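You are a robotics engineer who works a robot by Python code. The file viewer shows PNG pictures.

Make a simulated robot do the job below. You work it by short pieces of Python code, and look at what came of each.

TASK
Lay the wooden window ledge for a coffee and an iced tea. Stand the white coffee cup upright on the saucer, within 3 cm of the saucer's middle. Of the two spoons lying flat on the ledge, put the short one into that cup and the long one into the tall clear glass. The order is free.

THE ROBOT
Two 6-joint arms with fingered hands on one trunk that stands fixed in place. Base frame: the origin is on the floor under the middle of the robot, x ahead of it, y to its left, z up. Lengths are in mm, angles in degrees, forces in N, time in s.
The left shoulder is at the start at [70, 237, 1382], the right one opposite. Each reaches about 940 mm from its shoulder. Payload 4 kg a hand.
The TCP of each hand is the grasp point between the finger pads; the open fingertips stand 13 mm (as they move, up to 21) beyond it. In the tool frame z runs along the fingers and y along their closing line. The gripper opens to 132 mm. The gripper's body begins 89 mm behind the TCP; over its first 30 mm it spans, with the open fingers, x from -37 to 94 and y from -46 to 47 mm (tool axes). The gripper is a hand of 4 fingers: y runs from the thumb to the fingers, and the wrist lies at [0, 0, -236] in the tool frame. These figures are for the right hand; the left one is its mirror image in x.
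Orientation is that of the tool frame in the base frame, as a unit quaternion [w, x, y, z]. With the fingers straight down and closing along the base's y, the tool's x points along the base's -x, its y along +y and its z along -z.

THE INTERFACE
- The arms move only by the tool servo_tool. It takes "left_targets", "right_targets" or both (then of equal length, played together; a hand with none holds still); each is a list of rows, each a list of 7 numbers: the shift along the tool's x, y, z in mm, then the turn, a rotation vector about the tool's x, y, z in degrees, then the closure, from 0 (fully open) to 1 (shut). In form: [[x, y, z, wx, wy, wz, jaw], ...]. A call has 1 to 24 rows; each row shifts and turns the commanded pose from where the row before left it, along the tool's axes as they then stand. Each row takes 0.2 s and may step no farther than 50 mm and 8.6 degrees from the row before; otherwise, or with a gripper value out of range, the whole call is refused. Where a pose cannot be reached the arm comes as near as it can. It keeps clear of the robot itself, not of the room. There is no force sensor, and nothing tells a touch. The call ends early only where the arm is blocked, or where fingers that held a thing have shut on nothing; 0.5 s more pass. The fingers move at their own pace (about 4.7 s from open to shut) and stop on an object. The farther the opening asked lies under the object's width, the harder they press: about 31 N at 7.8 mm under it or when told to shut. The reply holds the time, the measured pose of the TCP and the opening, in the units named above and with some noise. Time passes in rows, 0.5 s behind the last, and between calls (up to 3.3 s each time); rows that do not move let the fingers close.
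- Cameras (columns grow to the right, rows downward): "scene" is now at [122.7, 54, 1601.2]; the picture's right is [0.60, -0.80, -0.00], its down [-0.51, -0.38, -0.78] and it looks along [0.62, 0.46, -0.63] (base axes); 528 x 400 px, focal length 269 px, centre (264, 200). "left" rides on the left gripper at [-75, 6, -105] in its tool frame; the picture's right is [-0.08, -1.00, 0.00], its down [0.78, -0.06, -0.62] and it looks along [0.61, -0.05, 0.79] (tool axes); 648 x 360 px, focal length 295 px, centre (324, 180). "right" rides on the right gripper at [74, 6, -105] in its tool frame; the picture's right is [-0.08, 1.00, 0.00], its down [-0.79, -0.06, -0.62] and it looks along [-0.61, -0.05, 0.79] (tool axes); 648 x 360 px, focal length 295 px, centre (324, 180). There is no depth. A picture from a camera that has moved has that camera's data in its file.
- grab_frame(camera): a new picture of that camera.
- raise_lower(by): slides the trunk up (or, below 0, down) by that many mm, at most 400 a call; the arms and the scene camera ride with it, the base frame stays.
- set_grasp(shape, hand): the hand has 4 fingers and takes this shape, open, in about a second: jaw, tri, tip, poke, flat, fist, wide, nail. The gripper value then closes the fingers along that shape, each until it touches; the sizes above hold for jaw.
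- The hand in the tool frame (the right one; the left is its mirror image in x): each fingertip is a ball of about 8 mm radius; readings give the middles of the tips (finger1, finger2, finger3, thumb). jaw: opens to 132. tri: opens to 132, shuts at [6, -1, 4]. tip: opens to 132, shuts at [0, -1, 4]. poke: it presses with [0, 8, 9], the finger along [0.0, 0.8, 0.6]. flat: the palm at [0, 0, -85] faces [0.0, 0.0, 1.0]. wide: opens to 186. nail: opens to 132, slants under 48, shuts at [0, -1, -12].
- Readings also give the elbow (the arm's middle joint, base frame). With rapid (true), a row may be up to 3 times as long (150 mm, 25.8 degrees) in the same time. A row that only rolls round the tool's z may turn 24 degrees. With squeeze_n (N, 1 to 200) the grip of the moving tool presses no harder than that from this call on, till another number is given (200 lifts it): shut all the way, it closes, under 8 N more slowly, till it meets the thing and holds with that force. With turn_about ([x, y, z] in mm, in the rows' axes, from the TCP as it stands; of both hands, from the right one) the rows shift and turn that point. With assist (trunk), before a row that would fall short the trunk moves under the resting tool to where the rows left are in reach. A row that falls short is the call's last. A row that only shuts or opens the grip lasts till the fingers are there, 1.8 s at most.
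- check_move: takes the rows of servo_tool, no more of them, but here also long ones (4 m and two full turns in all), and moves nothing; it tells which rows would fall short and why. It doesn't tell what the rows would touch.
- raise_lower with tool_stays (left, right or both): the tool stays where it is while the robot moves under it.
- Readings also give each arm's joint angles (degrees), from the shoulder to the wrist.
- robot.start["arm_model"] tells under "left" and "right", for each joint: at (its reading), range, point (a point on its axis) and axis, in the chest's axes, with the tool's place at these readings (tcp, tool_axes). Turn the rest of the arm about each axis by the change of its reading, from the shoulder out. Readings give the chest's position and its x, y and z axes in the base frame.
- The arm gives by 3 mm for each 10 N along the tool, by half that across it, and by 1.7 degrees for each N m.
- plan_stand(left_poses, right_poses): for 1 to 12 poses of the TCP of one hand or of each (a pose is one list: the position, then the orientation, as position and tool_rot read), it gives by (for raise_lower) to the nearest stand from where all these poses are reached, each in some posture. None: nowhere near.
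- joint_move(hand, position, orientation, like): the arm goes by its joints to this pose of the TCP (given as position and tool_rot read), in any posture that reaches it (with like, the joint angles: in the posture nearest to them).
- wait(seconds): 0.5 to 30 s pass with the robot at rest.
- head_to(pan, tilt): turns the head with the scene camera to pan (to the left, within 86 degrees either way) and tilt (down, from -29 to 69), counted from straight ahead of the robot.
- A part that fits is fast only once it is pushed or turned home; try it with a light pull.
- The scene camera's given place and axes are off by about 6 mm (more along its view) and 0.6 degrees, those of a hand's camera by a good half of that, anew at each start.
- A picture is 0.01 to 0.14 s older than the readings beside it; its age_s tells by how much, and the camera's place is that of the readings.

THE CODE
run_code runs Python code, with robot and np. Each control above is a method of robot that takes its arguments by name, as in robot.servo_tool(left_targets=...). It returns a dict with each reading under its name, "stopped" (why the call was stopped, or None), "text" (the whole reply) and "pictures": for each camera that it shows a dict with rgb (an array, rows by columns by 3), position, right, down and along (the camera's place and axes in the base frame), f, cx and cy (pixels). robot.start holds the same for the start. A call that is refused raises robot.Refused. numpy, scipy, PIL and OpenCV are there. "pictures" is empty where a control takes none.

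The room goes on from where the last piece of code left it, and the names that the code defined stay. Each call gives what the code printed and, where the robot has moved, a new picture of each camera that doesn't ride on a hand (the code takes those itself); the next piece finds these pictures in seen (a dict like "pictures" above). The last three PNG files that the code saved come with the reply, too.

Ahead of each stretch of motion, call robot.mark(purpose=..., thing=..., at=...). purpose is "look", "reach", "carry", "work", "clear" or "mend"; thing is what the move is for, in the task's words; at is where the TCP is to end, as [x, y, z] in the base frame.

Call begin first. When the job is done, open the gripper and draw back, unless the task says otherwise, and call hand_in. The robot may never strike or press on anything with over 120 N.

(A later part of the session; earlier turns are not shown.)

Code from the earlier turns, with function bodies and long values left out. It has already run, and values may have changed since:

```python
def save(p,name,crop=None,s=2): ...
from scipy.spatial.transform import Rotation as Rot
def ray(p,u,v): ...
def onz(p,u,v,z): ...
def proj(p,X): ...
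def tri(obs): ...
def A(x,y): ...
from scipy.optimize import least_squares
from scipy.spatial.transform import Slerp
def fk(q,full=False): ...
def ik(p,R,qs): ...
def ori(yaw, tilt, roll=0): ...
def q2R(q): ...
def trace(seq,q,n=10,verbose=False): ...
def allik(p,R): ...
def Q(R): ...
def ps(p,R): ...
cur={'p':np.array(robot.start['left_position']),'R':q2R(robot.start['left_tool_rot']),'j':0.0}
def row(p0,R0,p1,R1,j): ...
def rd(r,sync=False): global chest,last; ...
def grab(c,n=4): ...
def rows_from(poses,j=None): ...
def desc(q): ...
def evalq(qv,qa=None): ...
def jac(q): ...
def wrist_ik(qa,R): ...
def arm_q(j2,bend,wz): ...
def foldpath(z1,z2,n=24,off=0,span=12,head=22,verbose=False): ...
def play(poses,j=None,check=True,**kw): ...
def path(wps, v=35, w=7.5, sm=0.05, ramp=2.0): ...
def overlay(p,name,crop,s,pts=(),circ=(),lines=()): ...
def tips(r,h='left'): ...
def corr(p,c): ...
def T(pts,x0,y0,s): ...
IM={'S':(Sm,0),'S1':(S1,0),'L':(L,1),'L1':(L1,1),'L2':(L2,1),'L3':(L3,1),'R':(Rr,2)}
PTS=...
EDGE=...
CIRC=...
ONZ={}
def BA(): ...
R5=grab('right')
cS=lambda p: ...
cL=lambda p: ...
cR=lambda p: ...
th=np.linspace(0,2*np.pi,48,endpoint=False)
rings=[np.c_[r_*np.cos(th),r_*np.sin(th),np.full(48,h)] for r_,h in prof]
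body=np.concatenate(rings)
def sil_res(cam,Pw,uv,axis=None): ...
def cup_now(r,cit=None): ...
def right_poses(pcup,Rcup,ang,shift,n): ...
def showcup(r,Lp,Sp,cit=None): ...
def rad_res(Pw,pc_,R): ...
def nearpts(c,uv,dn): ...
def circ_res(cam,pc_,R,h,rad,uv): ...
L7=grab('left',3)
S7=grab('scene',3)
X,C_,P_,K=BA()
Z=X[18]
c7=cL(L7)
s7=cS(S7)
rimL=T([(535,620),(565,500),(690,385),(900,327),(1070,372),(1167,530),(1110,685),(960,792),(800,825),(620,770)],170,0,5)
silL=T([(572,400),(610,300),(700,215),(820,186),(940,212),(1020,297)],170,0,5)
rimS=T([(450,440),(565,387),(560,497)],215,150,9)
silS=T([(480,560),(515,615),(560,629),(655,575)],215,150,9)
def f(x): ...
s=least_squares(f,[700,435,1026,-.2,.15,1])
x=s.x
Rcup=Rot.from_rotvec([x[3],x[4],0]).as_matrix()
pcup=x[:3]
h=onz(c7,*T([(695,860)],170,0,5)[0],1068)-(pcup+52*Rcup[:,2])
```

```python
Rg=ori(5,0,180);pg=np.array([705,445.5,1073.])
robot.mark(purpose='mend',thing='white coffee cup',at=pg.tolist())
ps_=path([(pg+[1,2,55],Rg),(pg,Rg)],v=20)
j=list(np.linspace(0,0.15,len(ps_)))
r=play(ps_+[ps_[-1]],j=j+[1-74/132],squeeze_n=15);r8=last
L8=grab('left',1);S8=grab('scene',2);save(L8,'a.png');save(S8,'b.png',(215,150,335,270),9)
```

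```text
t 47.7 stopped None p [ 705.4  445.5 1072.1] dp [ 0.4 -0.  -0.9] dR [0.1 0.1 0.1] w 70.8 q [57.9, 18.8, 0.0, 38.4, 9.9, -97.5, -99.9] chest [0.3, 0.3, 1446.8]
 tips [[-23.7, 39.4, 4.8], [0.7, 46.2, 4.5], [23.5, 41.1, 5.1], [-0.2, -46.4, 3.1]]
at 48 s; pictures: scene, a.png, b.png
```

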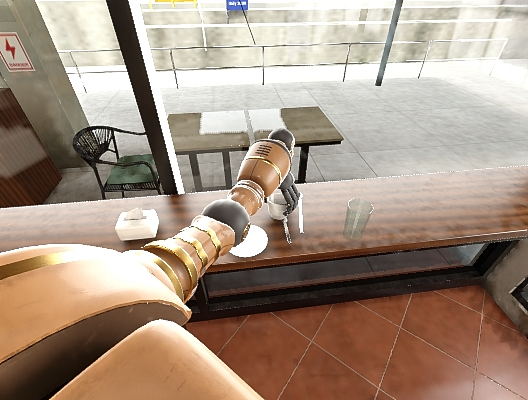

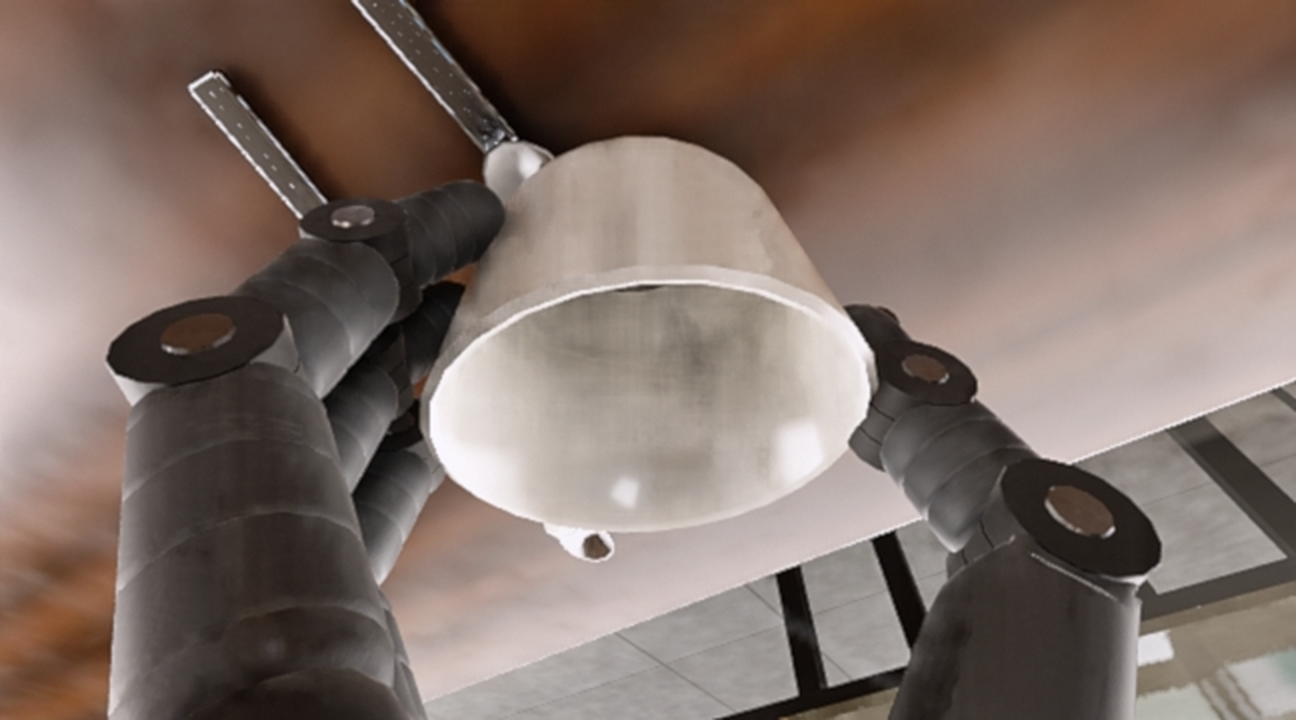

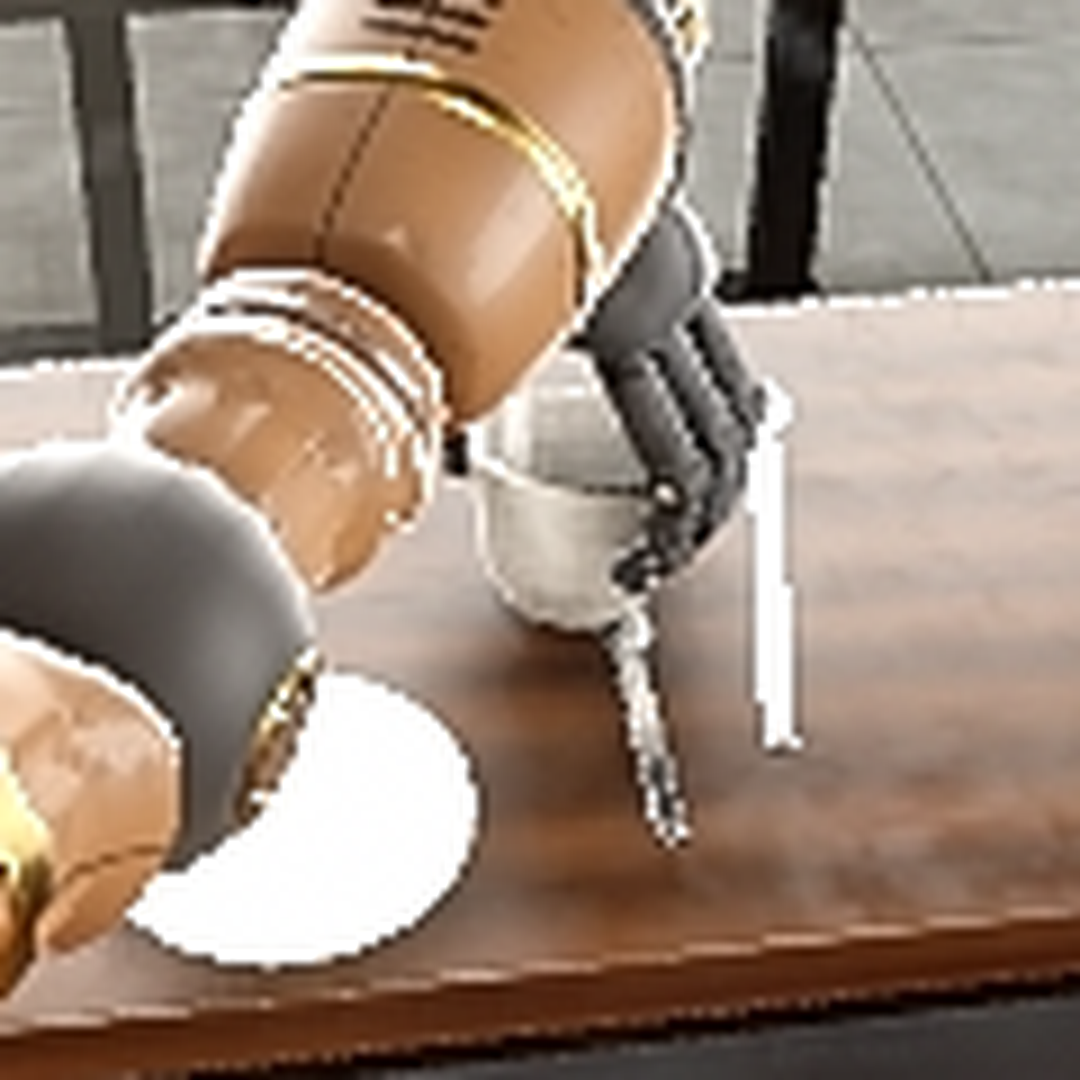

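```python
robot.mark(purpose='carry',thing='white coffee cup',at=[539,451,1077])
p_=cur['p'];R_=cur['R']
ps_=[(p_,R_),(p_,R_)]+path([(p_+[-6,2,28],R_)],v=8)
r=play(ps_,j=1-70/132,squeeze_n=15);r9=last
L9=grab('left',1);S9=grab('scene',2);save(L9,'a.png');save(S9,'b.png',(215,150,335,270),9)
```

```text
t 50.2 stopped None p [ 698.9  447.6 1100.5] dp [-0.1  0.1 -0.5] dR [0.2 0.1 0.1] w 70.7 q [56.9, 19.7, 0.0, 44.9, 10.7, -103.0, -99.3] chest [0.3, 0.5, 1446.8]
 tips [[-22.8, 38.9, 6.2], [0.7, 46.2, 4.5], [22.8, 42.3, 6.1], [0.2, -46.7, 3.2]]
at 50 s; pictures: scene, a.png, b.png
```

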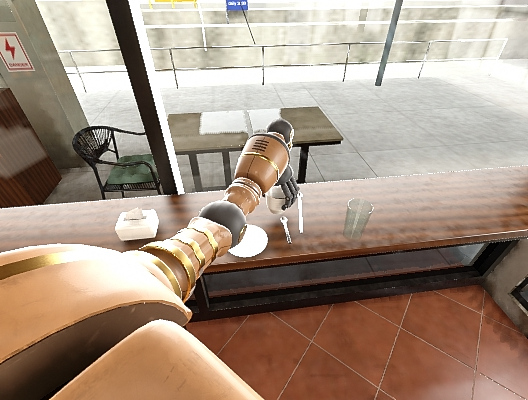

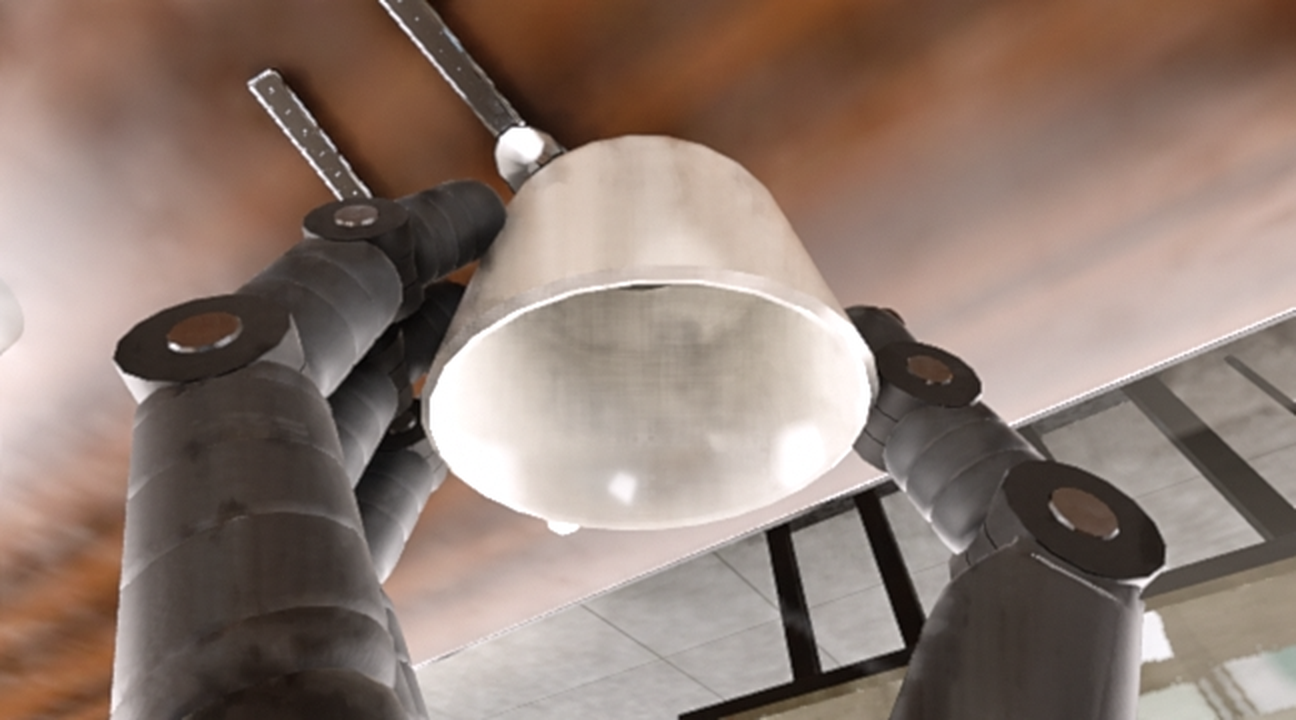

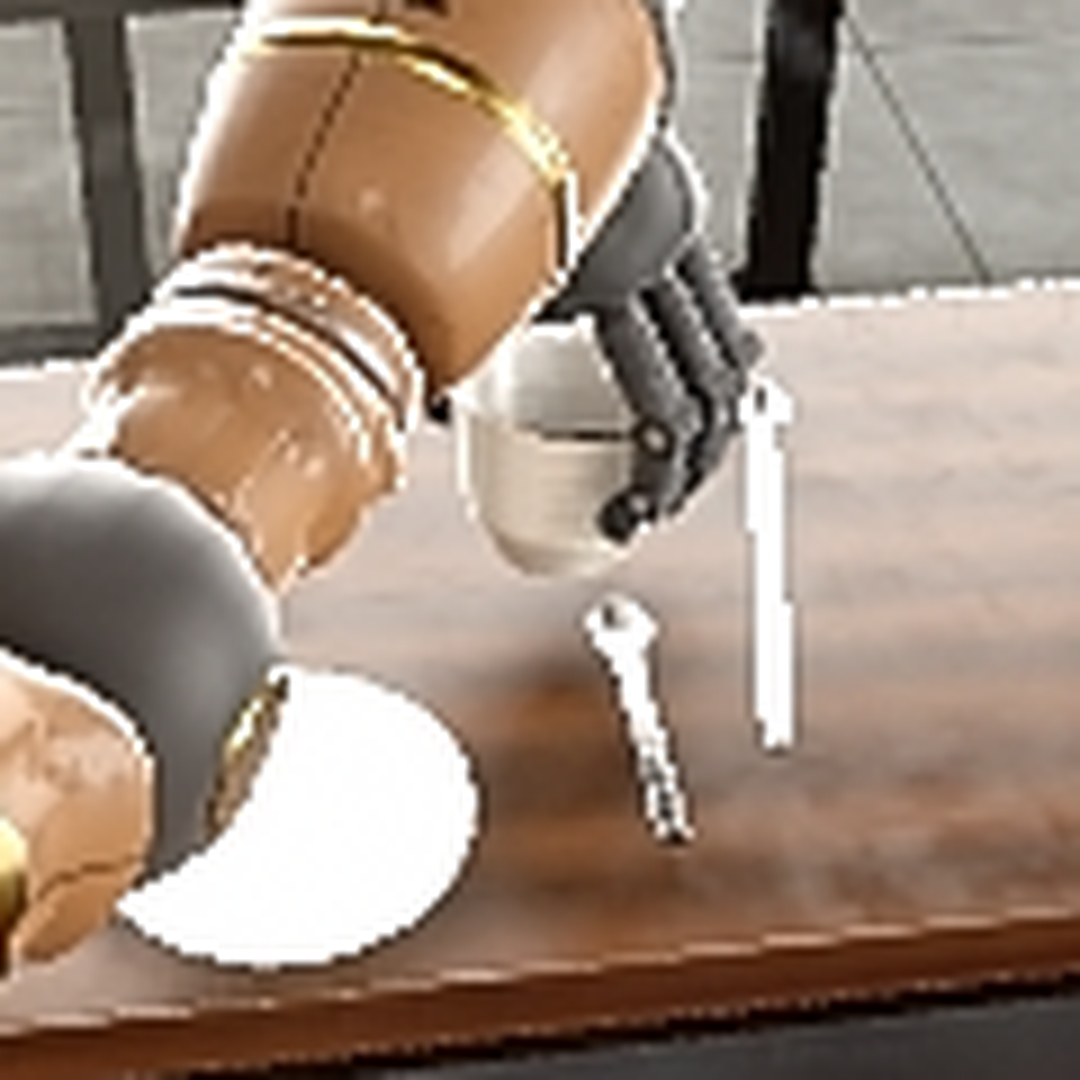

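```python
c9=cL(L9);s9=cS(S9)
rimL=T([(422,412),(440,462),(500,507),(620,530),(740,514),(830,468),(878,385),(685,266),(560,279),(790,283)],0,0,2)
silL=T([(450,330),(520,190),(580,147),(645,134),(720,152),(768,192),(815,268)],0,0,2)
silS=T([(470,510),(505,560),(550,577),(600,560)],215,150,9)
tp=np.array(tips(r9))
def f(x):
    R=Rot.from_rotvec([x[3],x[4],0]).as_matrix();Pw=1.008*body@R.T+x[:3]
    return np.r_[sil_res(c9,1.008*np.r_[rings[-1],rings[-2]]@R.T+x[:3],rimL),sil_res(c9,Pw,silL)/1.5,sil_res(s9,Pw,silS)/.7]
s=least_squares(f,[700,447,1050,0,0]);x=s.x;Rcup=Rot.from_rotvec([x[3],x[4],0]).as_matrix();pcup=x[:3]
print(x,s.fun,Rcup[:,2],np.degrees(np.arccos(Rcup[2,2])),rad_res(tp,pcup,Rcup))
pt=np.array(r9['left_position']);Rt=q2R(r9['left_tool_rot']);cup_in_tool=(Rt.T@(pcup-pt),Rt.T@Rcup);print(cup_in_tool)
for dy in (0,15,30):
    Rp=Rot.from_euler('z',dy,degrees=True).as_matrix()@Rcup.T@Rt;pp=np.r_[K['saucer'][:2],Z+5]-Rp@cup_in_tool[0]
    trace([('ab',pp+[0,0,25],Rp),('on',pp,Rp)],np.array(last['left_joint angles']));print(pp)
```

```text
[ 692.377  440.308 1052.319   -0.086    0.192] [ 0.823  0.019  0.127 -0.373 -0.336 -0.801  0.647 -0.903  0.488  0.707
  0.01  -0.078 -1.088 -0.901  0.012  0.691 -0.471  0.37   0.414 -0.031
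 -1.675] [0.19  0.086 0.978] 12.055525854509511 [ 4.186  3.764  4.959 10.335]
(array([-7.23 ,  6.893, 48.139]), array([[ 0.977,  0.077,  0.199],
       [ 0.093, -0.993, -0.073],
       [ 0.192,  0.09 , -0.977]]))
ab [  17.   40.    0.  104.   37. -107.  -77.] err 0.0 margin [ 83.  44.  40. 127.   4.  74.] minJ6 106 turn 12 elbow [ 178.  469. 1194.]
on [  15.   39.    0.  103.   35. -104.  -79.] err 0.0 margin [ 81.  62.  40. 127.   8.  93.] minJ6 104 turn 0 elbow [ 170.  462. 1185.]
[ 535.972  454.378 1074.027]
ab [  18.   37.    0.  104.   31. -111.  -64.] err 0.0 margin [ 84.  44.  40. 133.   3.  76.] minJ6 106 turn 19 elbow [ 188.  454. 1185.]
on [  16.   36.    0.  103.   29. -108.  -65.] err 0.0 margin [ 82.  59.  40. 133.   5. 107.] minJ6 108 turn 0 elbow [ 180.  448. 1177.]
[ 535.272  453.54  1074.027]
ab [  20.   34.    0.  103.   26. -114.  -52.] err 0.0 margin [ 86.  44.  41. 138.   1.  77.] minJ6 106 turn 32 elbow [ 199.  438. 1178.]
on [  18.   33.    0.  102.   24. -111.  -53.] err 0.0 margin [ 84.  56.  41. 138.   1. 119.] minJ6 111 turn 0 elbow [ 191.  433. 1171.]
[ 534.813  452.55  1074.027]
at 50 s; pictures: none, as the robot has not moved
```

```python
def f2(x):
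    R=Rot.from_rotvec([x[3],x[4],0]).as_matrix();c=corr(c9,np.r_[x[5:8],0,0,0]);Pw=1.008*body@R.T+x[:3]
    return np.r_[sil_res(c,1.008*np.r_[rings[-1],rings[-2]]@R.T+x[:3],rimL),sil_res(c,Pw,silL)/1.5,sil_res(s9,Pw,silS)/.7,(rad_res(tp,x[:3],R)-[7.3,7.3,7.3,8.5])/1.0,x[5:8]/1.0]
s=least_squares(f2,np.r_[x,0,0,0]);x=s.x;Rcup=Rot.from_rotvec([x[3],x[4],0]).as_matrix();pcup=x[:3];print(x,s.cost,Rcup[:,2],rad_res(tp,pcup,Rcup))
cup_in_tool=(Rt.T@(pcup-pt),Rt.T@Rcup);print(cup_in_tool[0])
Rp=Rot.from_euler('z',10,degrees=True).as_matrix()@Rcup.T@Rt;pp=np.r_[K['saucer'][:2],Z+5]-Rp@cup_in_tool[0]
robot.mark(purpose='carry',thing='white coffee cup',at=pp.tolist())
Rm=Slerp([0,1],Rot.from_matrix([cur['R'],Rp]))(0.6).as_matrix()
r=play(path([((cur['p']*.4+pp*.6)*[1,1,0]+[0,0,1106],Rm),(pp+[0,0,24],Rp)],v=22));r10=last
L10=grab('left',3);S10=grab('scene',3)
circ=lambda k:np.c_[k[0]+k[3]*np.cos(th),k[1]+k[3]*np.sin(th),np.full(48,k[2])]
overlay(cL(L10),'a.png',(0,0,648,360),2,pts=circ(K['saucer']));overlay(cS(S10),'b.png',(185,170,305,290),9,pts=circ(K['saucer']))
```

```text
[ 692.612  442.65  1052.528   -0.086    0.191    2.208    0.553    0.133] 7.620620598555942 [0.19  0.085 0.978] [6.357 6.113 6.875 8.141]
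[-6.794  4.579 47.94 ]
t 52.5 stopped None p [ 534.9  451.7 1095.5] dp [-0.8  0.1 -2.1] dR [-0.2 -0.   0.1] w 70.7 q [16.8, 38.3, 0.0, 104.7, 33.2, -109.2, -68.7] chest [0.5, 0.5, 1446.8]
 tips [[-22.8, 38.9, 6.2], [0.7, 46.2, 4.5], [22.2, 41.3, 5.4], [0.2, -46.7, 3.2]]
at 52 s; pictures: scene, a.png, b.png
```

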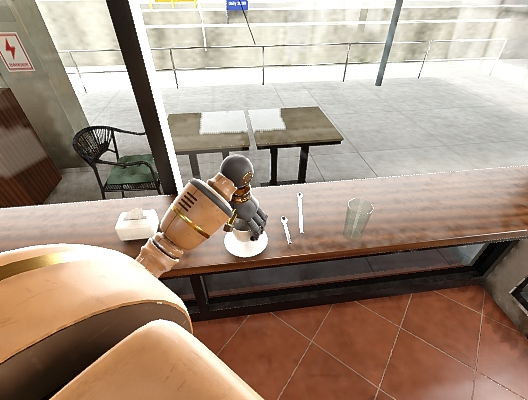

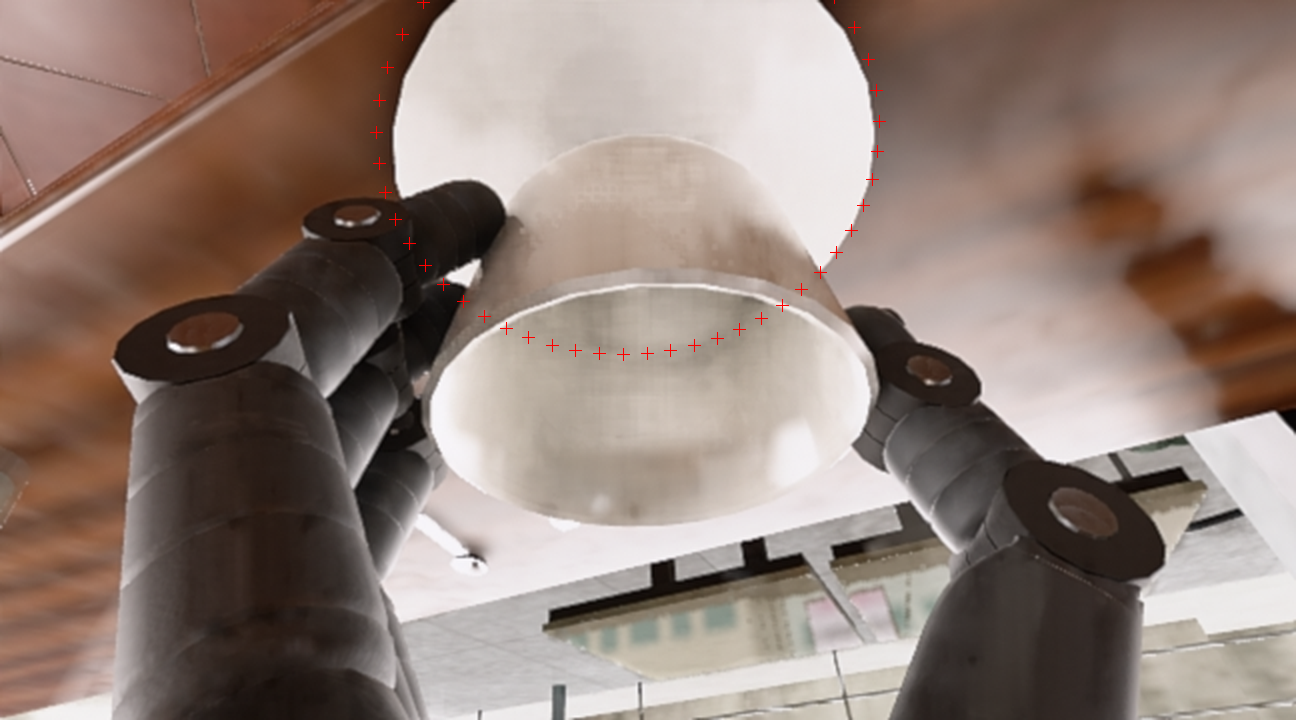

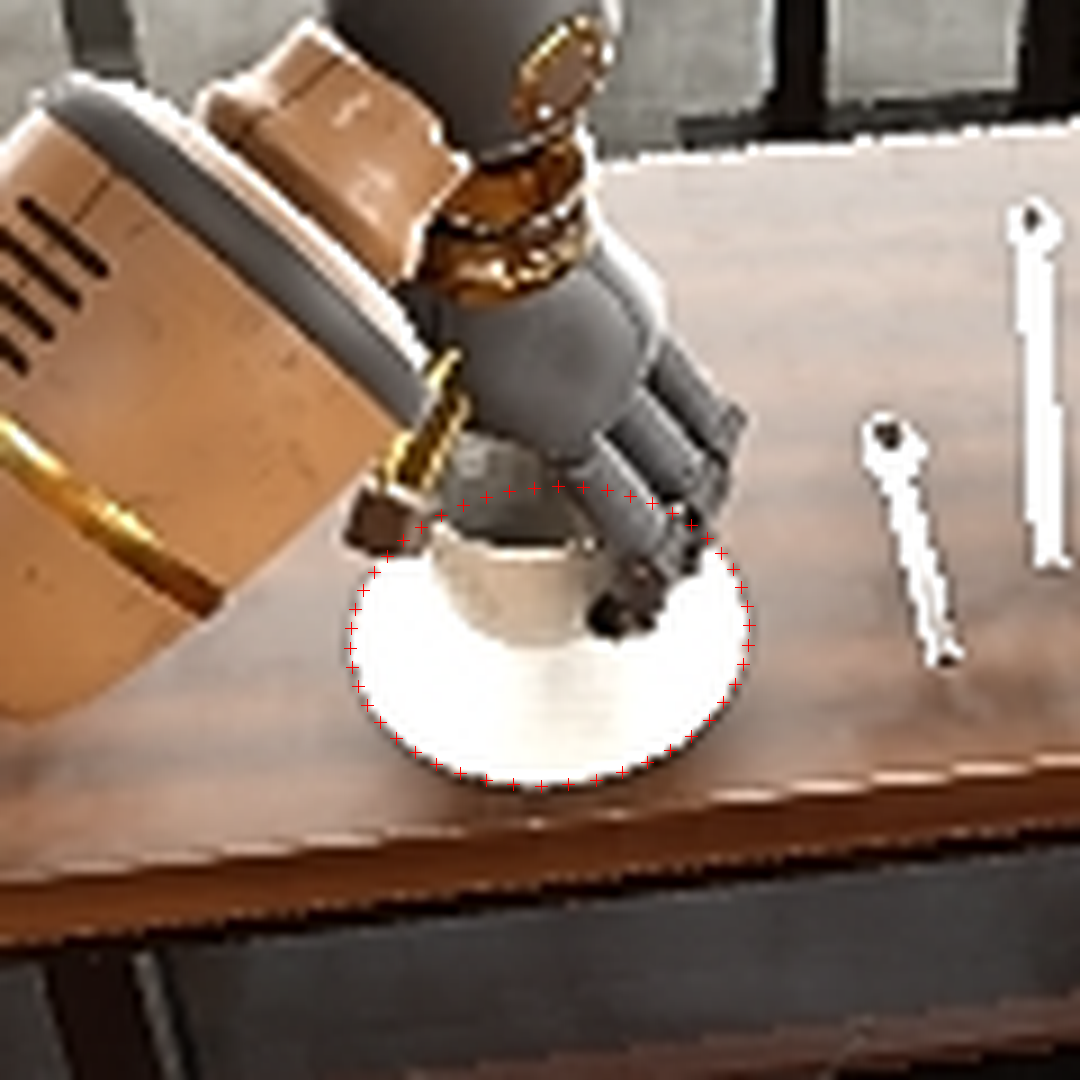

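```python
import cv2
def shift(a,b,box):
    x0,y0,x1,y1=box;g=lambda p:cv2.cvtColor(p['rgb'],cv2.COLOR_RGB2GRAY).astype(np.float32)
    m=cv2.matchTemplate(cv2.resize(g(b)[y0-8:y1+8,x0-8:x1+8],None,fx=4,fy=4,interpolation=cv2.INTER_CUBIC),cv2.resize(g(a)[y0:y1,x0:x1],None,fx=4,fy=4,interpolation=cv2.INTER_CUBIC),cv2.TM_CCOEFF_NORMED)
    _,v,_,l=cv2.minMaxLoc(m);return (np.array(l)-32)/4,round(v,2)
pp2=pp+[0.8,2,1.5]
r=play(path([(pp2,Rp)],v=7));r11=last
L11=grab('left',2);print(shift(L10,L11,(260,130,400,160)),cup_now(r11)[0]-[0,0,Z]);save(L11,'a.png')
```

```text
t 54.1 stopped None p [ 535.2  453.5 1073.7] dp [-1.3 -0.1 -1.4] dR [0.1 0.2 0.3] w 70.6 q [15.4, 36.8, 0.0, 102.9, 31.0, -106.3, -69.9] chest [-0.2, 0.2, 1446.9]
 tips [[-23.2, 39.1, 4.8], [0.7, 46.2, 4.5], [22.2, 41.3, 5.4], [0.2, -46.7, 3.2]]
(array([ 0.5 , -0.25]), 0.89) [538.395 453.447   5.13 ]
at 54 s; pictures: scene, a.png
```

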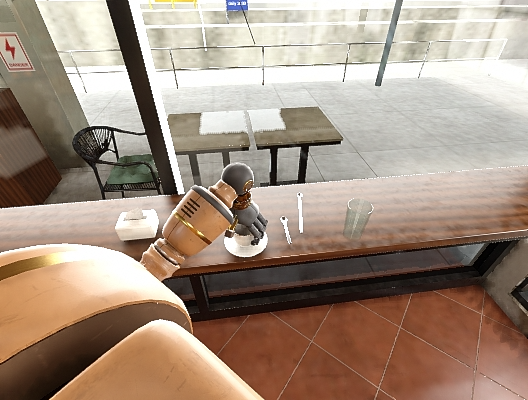

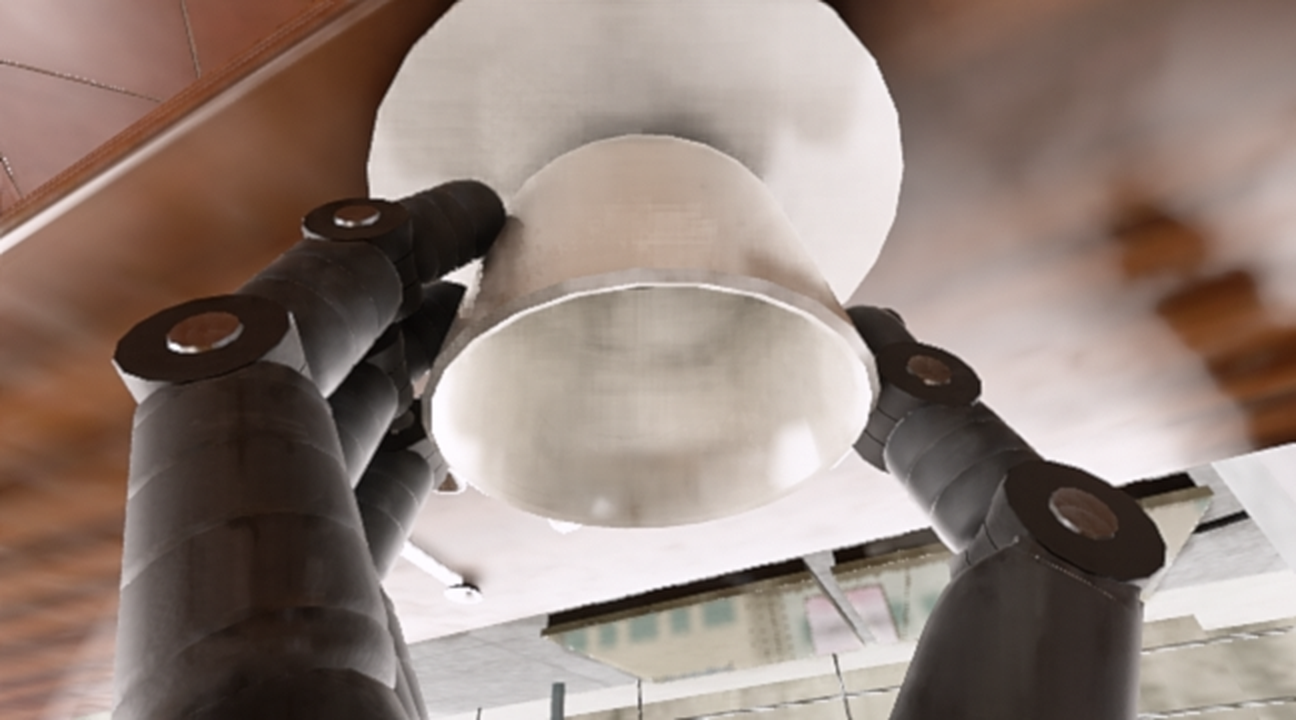

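```python
r=play([(cur['p']+[0,0,-1.5],Rp),(cur['p']+[0,0,-3],Rp)]);r12=last
L12=grab('left',2);print(shift(L11,L12,(260,130,400,160)),cup_now(r12)[0]-[0,0,Z]);save(L12,'a.png')
```

```text
t 54.9 stopped None p [ 536.2  453.  1071.9] dp [-0.3 -0.6 -0.2] dR [-0.1  0.1  0.3] w 70.4 q [15.1, 37.0, 0.0, 102.8, 31.2, -105.8, -69.9] chest [0.0, 0.2, 1446.8]
 tips [[-23.2, 39.1, 4.8], [0.7, 46.2, 4.5], [22.2, 41.3, 5.4], [0.2, -46.7, 3.2]]
(array([2.25, 4.5 ]), 0.92) [539.324 452.742   3.326]
at 55 s; pictures: scene, a.png
```

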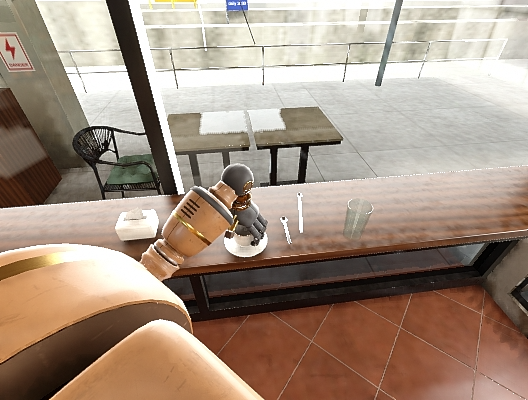

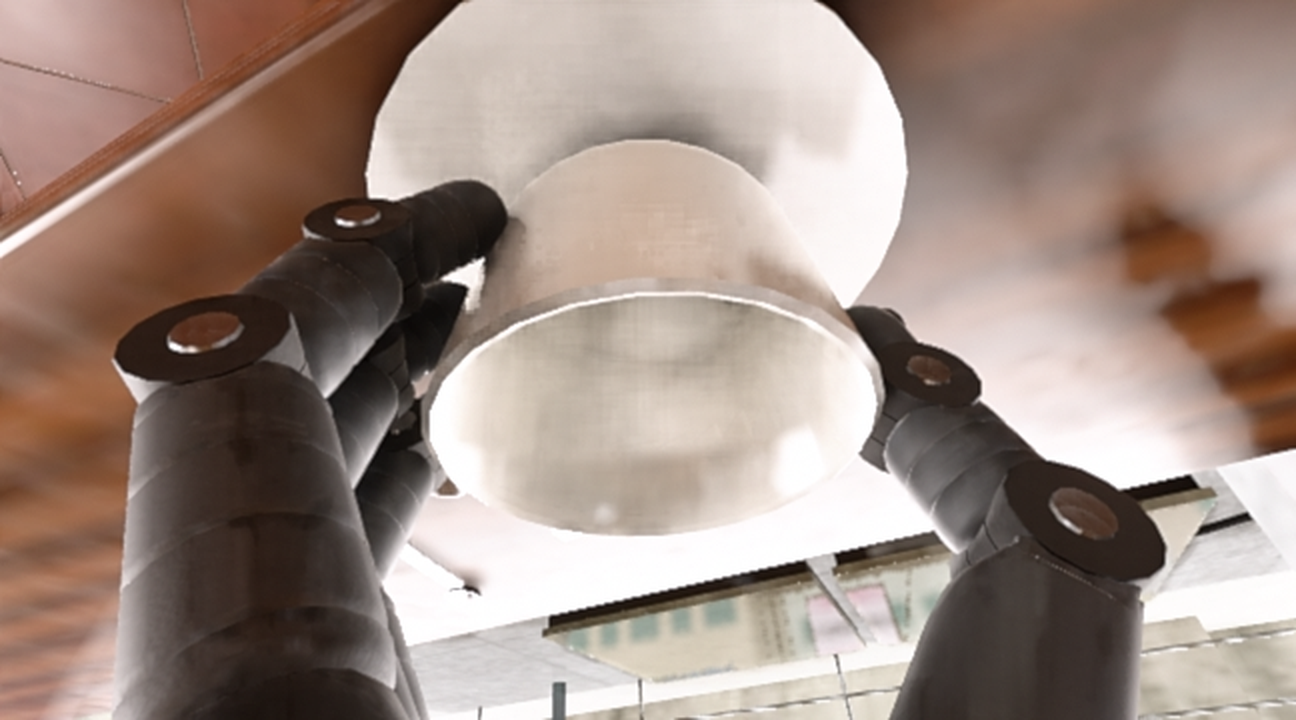

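```python
p_=cur['p'];R_=cur['R']
Rup=ori(20,17,180);Rsp=ori(43.5,11,180);psp=np.array([652,358,1118.])
wps=[(p_+[-6,-2,60],Rup),([620,385,1130],ori(37,15,180)),(psp,Rsp)]
trace([('',a_,b_) for a_,b_ in wps],np.array(last['left_joint angles']))
robot.mark(purpose='clear',thing='white coffee cup',at=wps[0][0].tolist())
r=play([(p_,R_)],j=1-108/132)
robot.mark(purpose='reach',thing='short spoon',at=[642,361,1020])
ps_=path(wps,v=22,sm=0.035)
r=play(ps_,j=np.linspace(1-108/132,0.0,len(ps_)))
if r:
    r=robot.set_grasp(shape='nail',hand='left');cur['j']=0.0;rd(r);r13=last
    L13=grab('left',3);S13=grab('scene',3);save(L13,'a.png');save(S13,'b.png',(200,130,400,280),6)
```

```text
[  14.   46.    0.  111.   42. -104.  -57.] err 0.0 margin [ 80.  61.  33. 122.   9. 103.] minJ6 104 turn 8 elbow [ 162.  495. 1214.]
 [  33.   18.    0.   94.    9. -115.  -57.] err 0.0 margin [ 83.  41.  34. 126.   0. 114.] minJ6 107 turn 17 elbow [ 280.  347. 1177.]
 [  39.   12.    0.   83.    3. -114.  -52.] err 0.0 margin [ 99.  35.  51. 156.   0. 116.] minJ6 114 turn 8 elbow [ 314.  312. 1194.]
t 56.4 stopped None p [ 535.5  453.6 1069.8] dp [-1.   0.  -2.3] dR [0.  0.2 0.3] w 107.1 q [15.1, 36.7, 0.0, 102.6, 30.8, -105.8, -70.1] chest [0.6, 0.3, 1446.8]
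 tips [[-23.2, 62.1, 6.6], [0.1, 60.9, 6.4], [23.1, 61.7, 6.2], [0.5, -63.3, 4.0]]
t 59.1 stopped None p [ 653.1  357.9 1117.4] dp [ 1.1 -0.1 -0.6] dR [ 0.1  0.  -0.2] w 131.4 q [38.7, 12.2, 0.0, 83.3, 3.3, -113.7, -51.7] chest [0.4, 0.1, 1446.8]
 tips [[-22.5, 73.9, 5.0], [-0.3, 73.7, 5.4], [23.1, 74.3, 4.9], [0.2, -75.2, 3.1]]
t 60.0 stopped None p [ 652.6  358.1 1116.9] dp [ 0.6  0.1 -1.1] dR [-0.1  0.1 -0. ] w 131.7 q [38.6, 12.2, 0.0, 83.4, 3.3, -113.5, -51.8] chest [0.1, 0.3, 1446.8]
 tips [[-22.5, 99.5, -9.5], [-0.3, 73.7, 5.4], [23.1, 101.0, -10.1], [-0.1, -75.9, 3.8]]
at 60 s; pictures: scene, a.png, b.png
```

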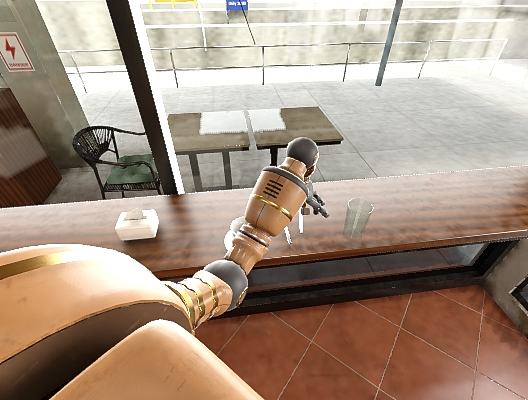

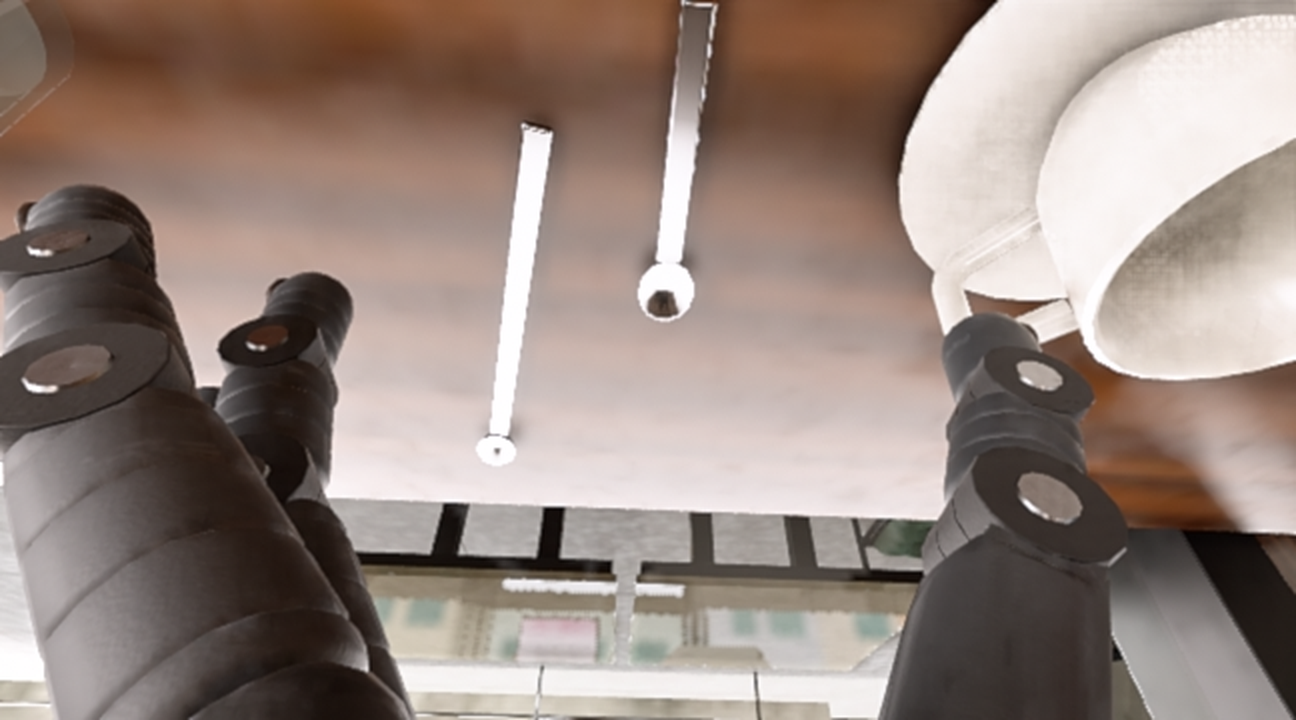

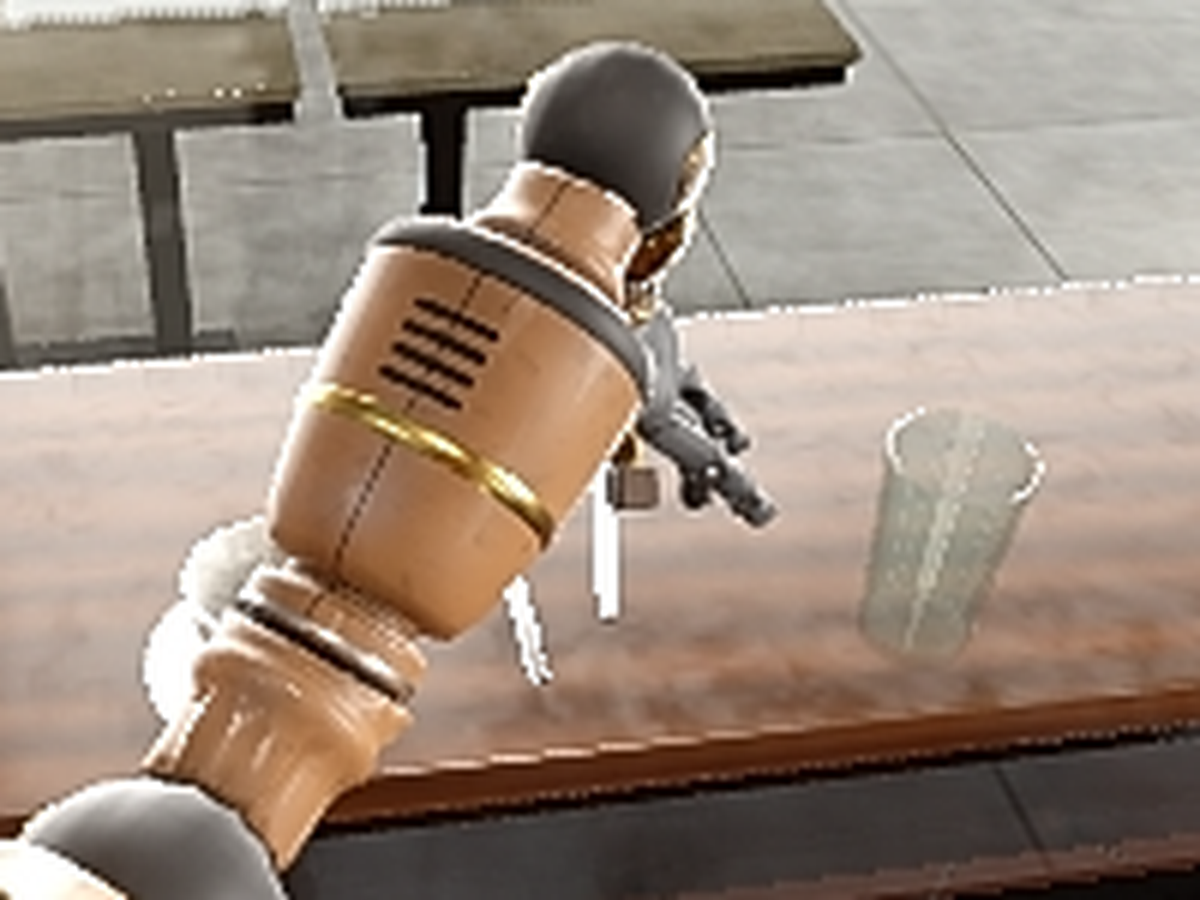

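```python
save(L13,'a.png',(220,0,400,240),5)
save(L9,'b.png',(110,0,310,110),6)
save(L13,'c.png',(440,0,648,200),5)
```

```text
at 60 s; pictures: a.png, b.png, c.png
```

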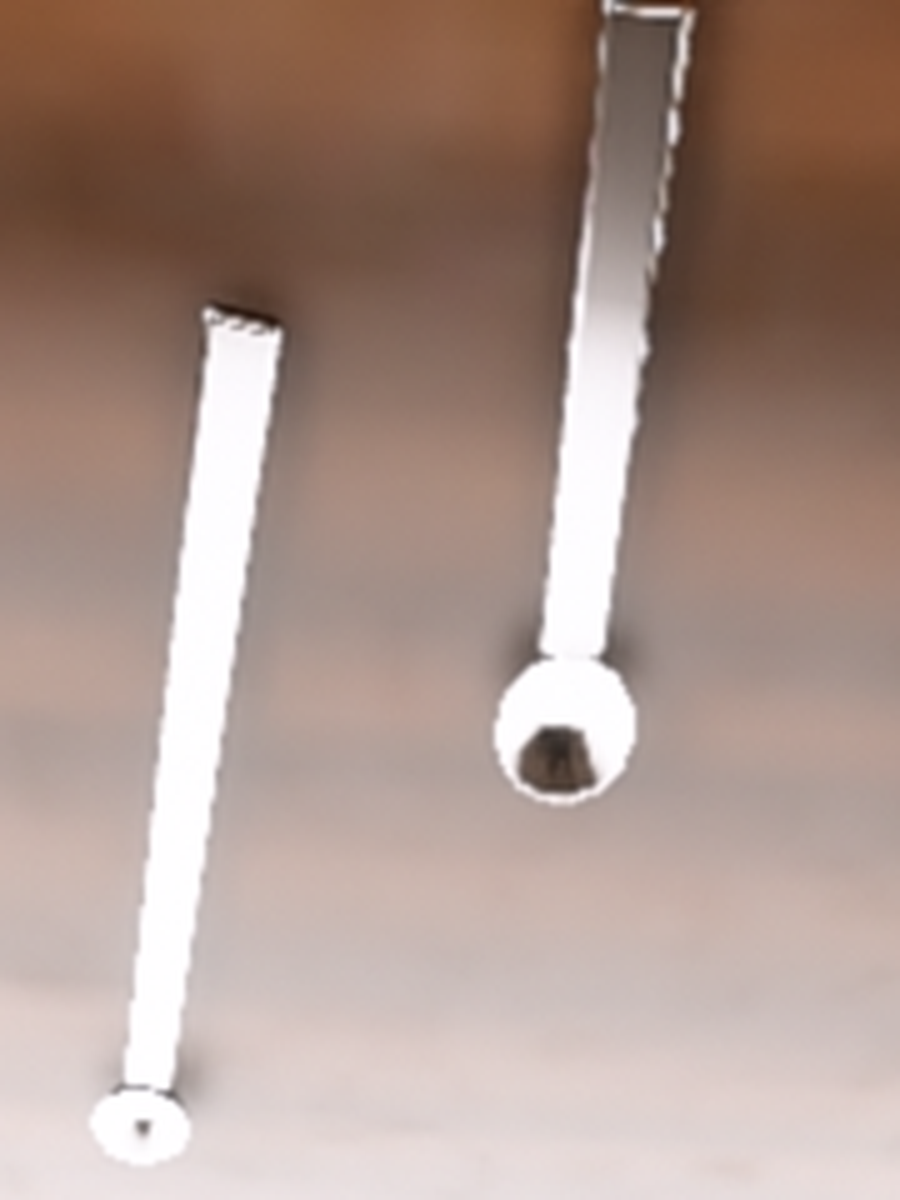

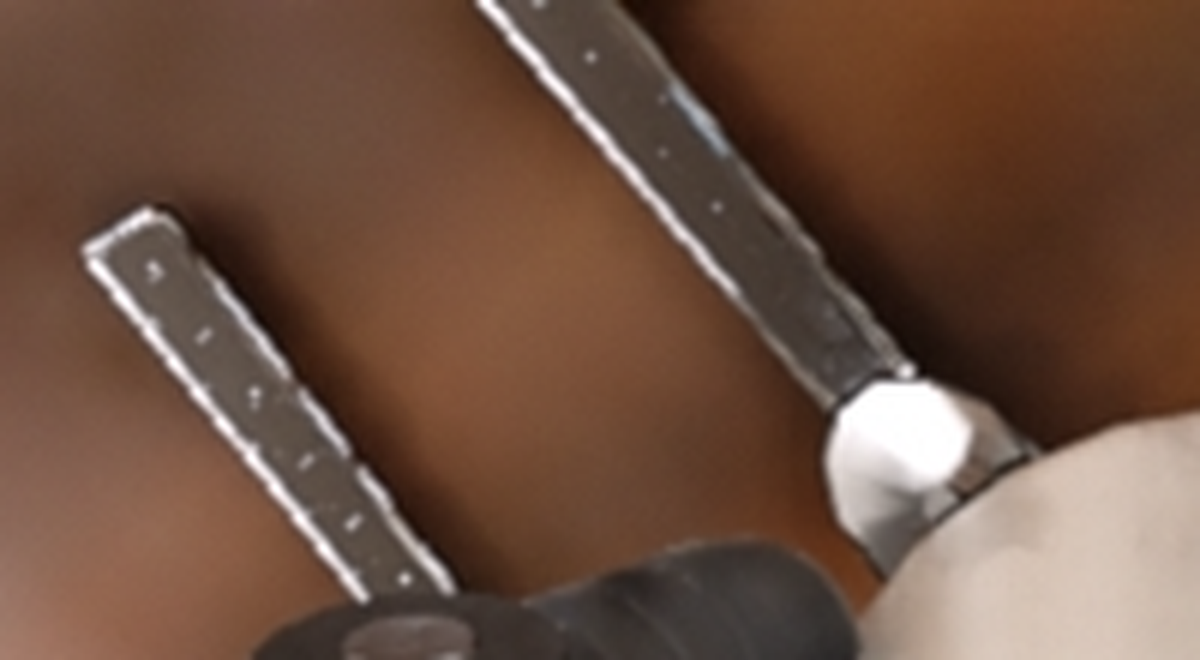

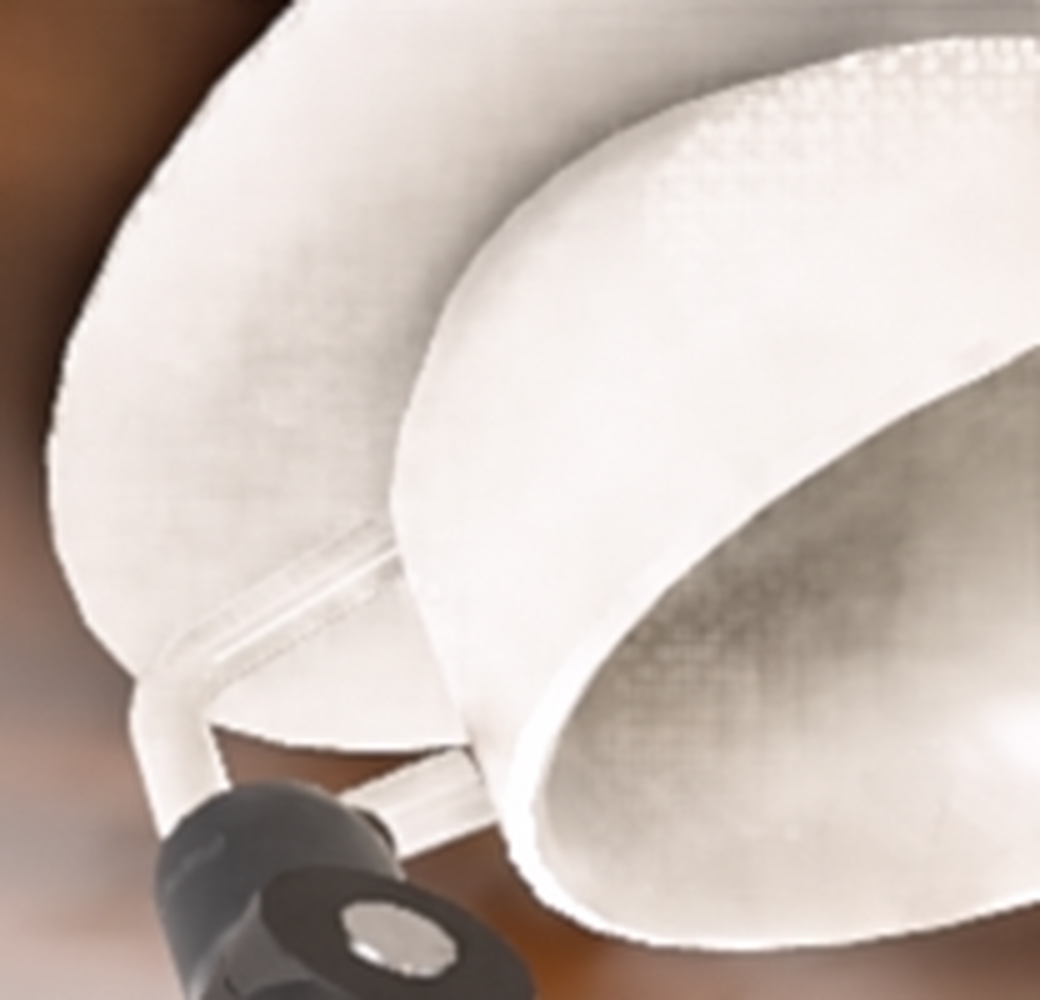

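```python
IM.update({'L9':(L9,1),'L10':(L10,1),'L11':(L11,1),'L13':(L13,1),'S10':(S10,0)})
t13=lambda l:T(l,220,0,5);t9=lambda l:T(l,110,0,6)
PTS['lend']+=[('L13',*t13([(243,322)])[0]),('L9',*t9([(120,231)])[0])]
PTS['lbowl']+=[('L13',*t13([(141,1125)])[0]),('L10',469/2,565/2)]
PTS['sneck']=[('L13',*t13([(573,656)])[0]),('L9',*t9([(868,385)])[0])]
PTS['send']=[('L13',*t13([(648,8)])[0]),('S10',*T([(946,662)],185,170,9)[0])]
PTS['sbowl']=[('L13',*t13([(565,731)])[0]),('S10',*T([(893,447)],185,170,9)[0])]
ONZ.update({'send':(5,3),'sbowl':(6,4),'sneck':(6,4)})
EDGE['far']['L13']=T([(332,497),(940,521),(1296,534)],0,0,2)
CIRC['saucer'][1].update({'L13':T([(298,0),(135,200),(62,365),(48,470),(90,630),(300,745),(440,748)],440,0,5),'L10':T([(452,0),(402,80),(393,140),(826,0),(870,88),(874,160),(850,230)],0,0,2),'L11':T([(460,0),(385,95),(368,170),(822,0),(880,65),(903,160),(875,262)],0,0,2)})
CIRC['gfoot'][1]['L13']=T([(60,0),(72,40),(73,68)],0,0,2)
X,C_,P_,K=BA();Z=X[18]
for n in('lend','lbowl','send','sneck','sbowl'):print(n,P_[n])
c=cL(L13)
for a_,b_ in [((570,350),(648,355)),((495,730),(636,732)),((178,600),(244,606)),((90,1123),(191,1127))]:
    a_,b_=[onz(c,*uv,Z+5) for uv in t13([a_,b_])];print('w',np.linalg.norm(a_-b_),(a_+b_)/2)
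print('tips',onz(c,*t13([(560,806)])[0],Z+7),onz(c,*t13([(138,1165)])[0],Z+7))
rimL=T([(510,830),(540,900),(640,942),(760,950),(900,932),(1040,900)],440,0,5);silL=T([(1000,36),(850,52),(640,120),(480,245),(400,420),(400,560),(465,730)],440,0,5)
def f(x):
    R=Rot.from_rotvec([x[3],x[4],0]).as_matrix();Pw=1.005*body@R.T+x[:3]
    return np.r_[sil_res(c,1.005*np.r_[rings[-1],rings[-2]]@R.T+x[:3],rimL),sil_res(c,Pw,silL)/1.5,(x[2]-Z-5)/1]
s=least_squares(f,[539,453,1025,0,0]);print('cup',s.x[:3],np.degrees(s.x[3:]),s.cost);cupS=s.x[:3]
```

```text
scene [-9.047 -1.148  0.764 -0.372 -0.307 -0.109] left [-3.184 -2.654 -0.791 -0.324  0.173  0.278] right [-0.427  0.27   1.459  0.02  -0.102  0.115]
Z,ang,front,far [1021.015   44.7    631.214  985.312] [1.046 0.186 0.773 1.56 ]
{'prior': 1.8, 'known': 1.3, 'tb1': 1.5, 'tb2': 0.6, 'slot': 0.0, 'tabNR': 1.1, 'sgBR': 0.2, 'sgTR': 0.4, 'blL': 0.7, 'blR': 0.2, 'lend': 1.0, 'lbowl': 0.5, 'sneck': 0.7, 'send': 0.8, 'sbowl': 0.2, 'front': 1.4, 'far': 1.0, 'cup': 0.5, 'saucer': 1.5, 'foot': 0.3, 'grim': 0.9, 'gfoot': 0.9, 'tie': 1.2}
cup [ 736.492  560.88  1089.902   42.907]
saucer [ 541.897  454.008 1032.038   69.022]
foot [ 736.535  560.835 1020.981   23.101]
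grim [ 771.97   197.65  1146.475   36.693]
gfoot [ 772.115  197.711 1021.142   29.474]
lend [ 679.743  333.147 1024.965]
lbowl [ 842.274  439.105 1028.378]
send [ 620.012  338.964 1024.653]
sneck [ 683.161  401.655 1026.43 ]
sbowl [ 694.906  412.095 1026.996]
w 10.062012765310035 [ 648.367  366.673 1026.015]
w 22.893198701413123 [ 695.506  412.966 1026.015]
w 9.777447273589827 [ 718.34   358.229 1026.015]
w 22.56846812431649 [ 845.593  440.932 1026.015]
tips [ 706.23   423.993 1028.015] [ 857.295  449.439 1028.015]
cup [ 538.642  450.98  1025.83 ] [-2.856  0.149] 0.9404484001993134
at 60 s; pictures: none, as the robot has not moved
```

```python
ds=np.array([np.cos(np.radians(44.6)),np.sin(np.radians(44.6)),0]);Rs=ori(44.6,0,180)
gs=np.r_[P_['send'][:2],Z]+28*ds+1.0*Rs[:,1]
robot.mark(purpose='reach',thing='short spoon',at=gs.tolist())
ps_=path([(gs+[0,0,20],Rs)],v=7)
print(len(ps_))
r=play(ps_+[ps_[-1]],j=1-21/132,squeeze_n=5);r14=last
L14=grab('left',2)
overlay(cL(L14),'a.png',(0,0,648,360),2,circ=[(t,8) for t in tips(r14)],pts=[P_['send'],P_['sneck'],P_['sbowl'],P_['lend'],gs])
```

```text
14
t 63.2 stopped None p [ 640.1  358.4 1041.2] dp [-0.6  0.5  0.2] dR [-0.2 -0.1  0.1] w 20.9 q [38.1, 14.1, 0.0, 70.7, 11.9, -109.3, -50.4] chest [0.1, 0.5, 1446.8]
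 tips [[-22.5, 101.2, -10.3], [-0.2, 18.6, -11.3], [23.4, 101.1, -10.3], [-0.8, -21.2, -11.1]]
at 63 s; pictures: scene, a.png
```

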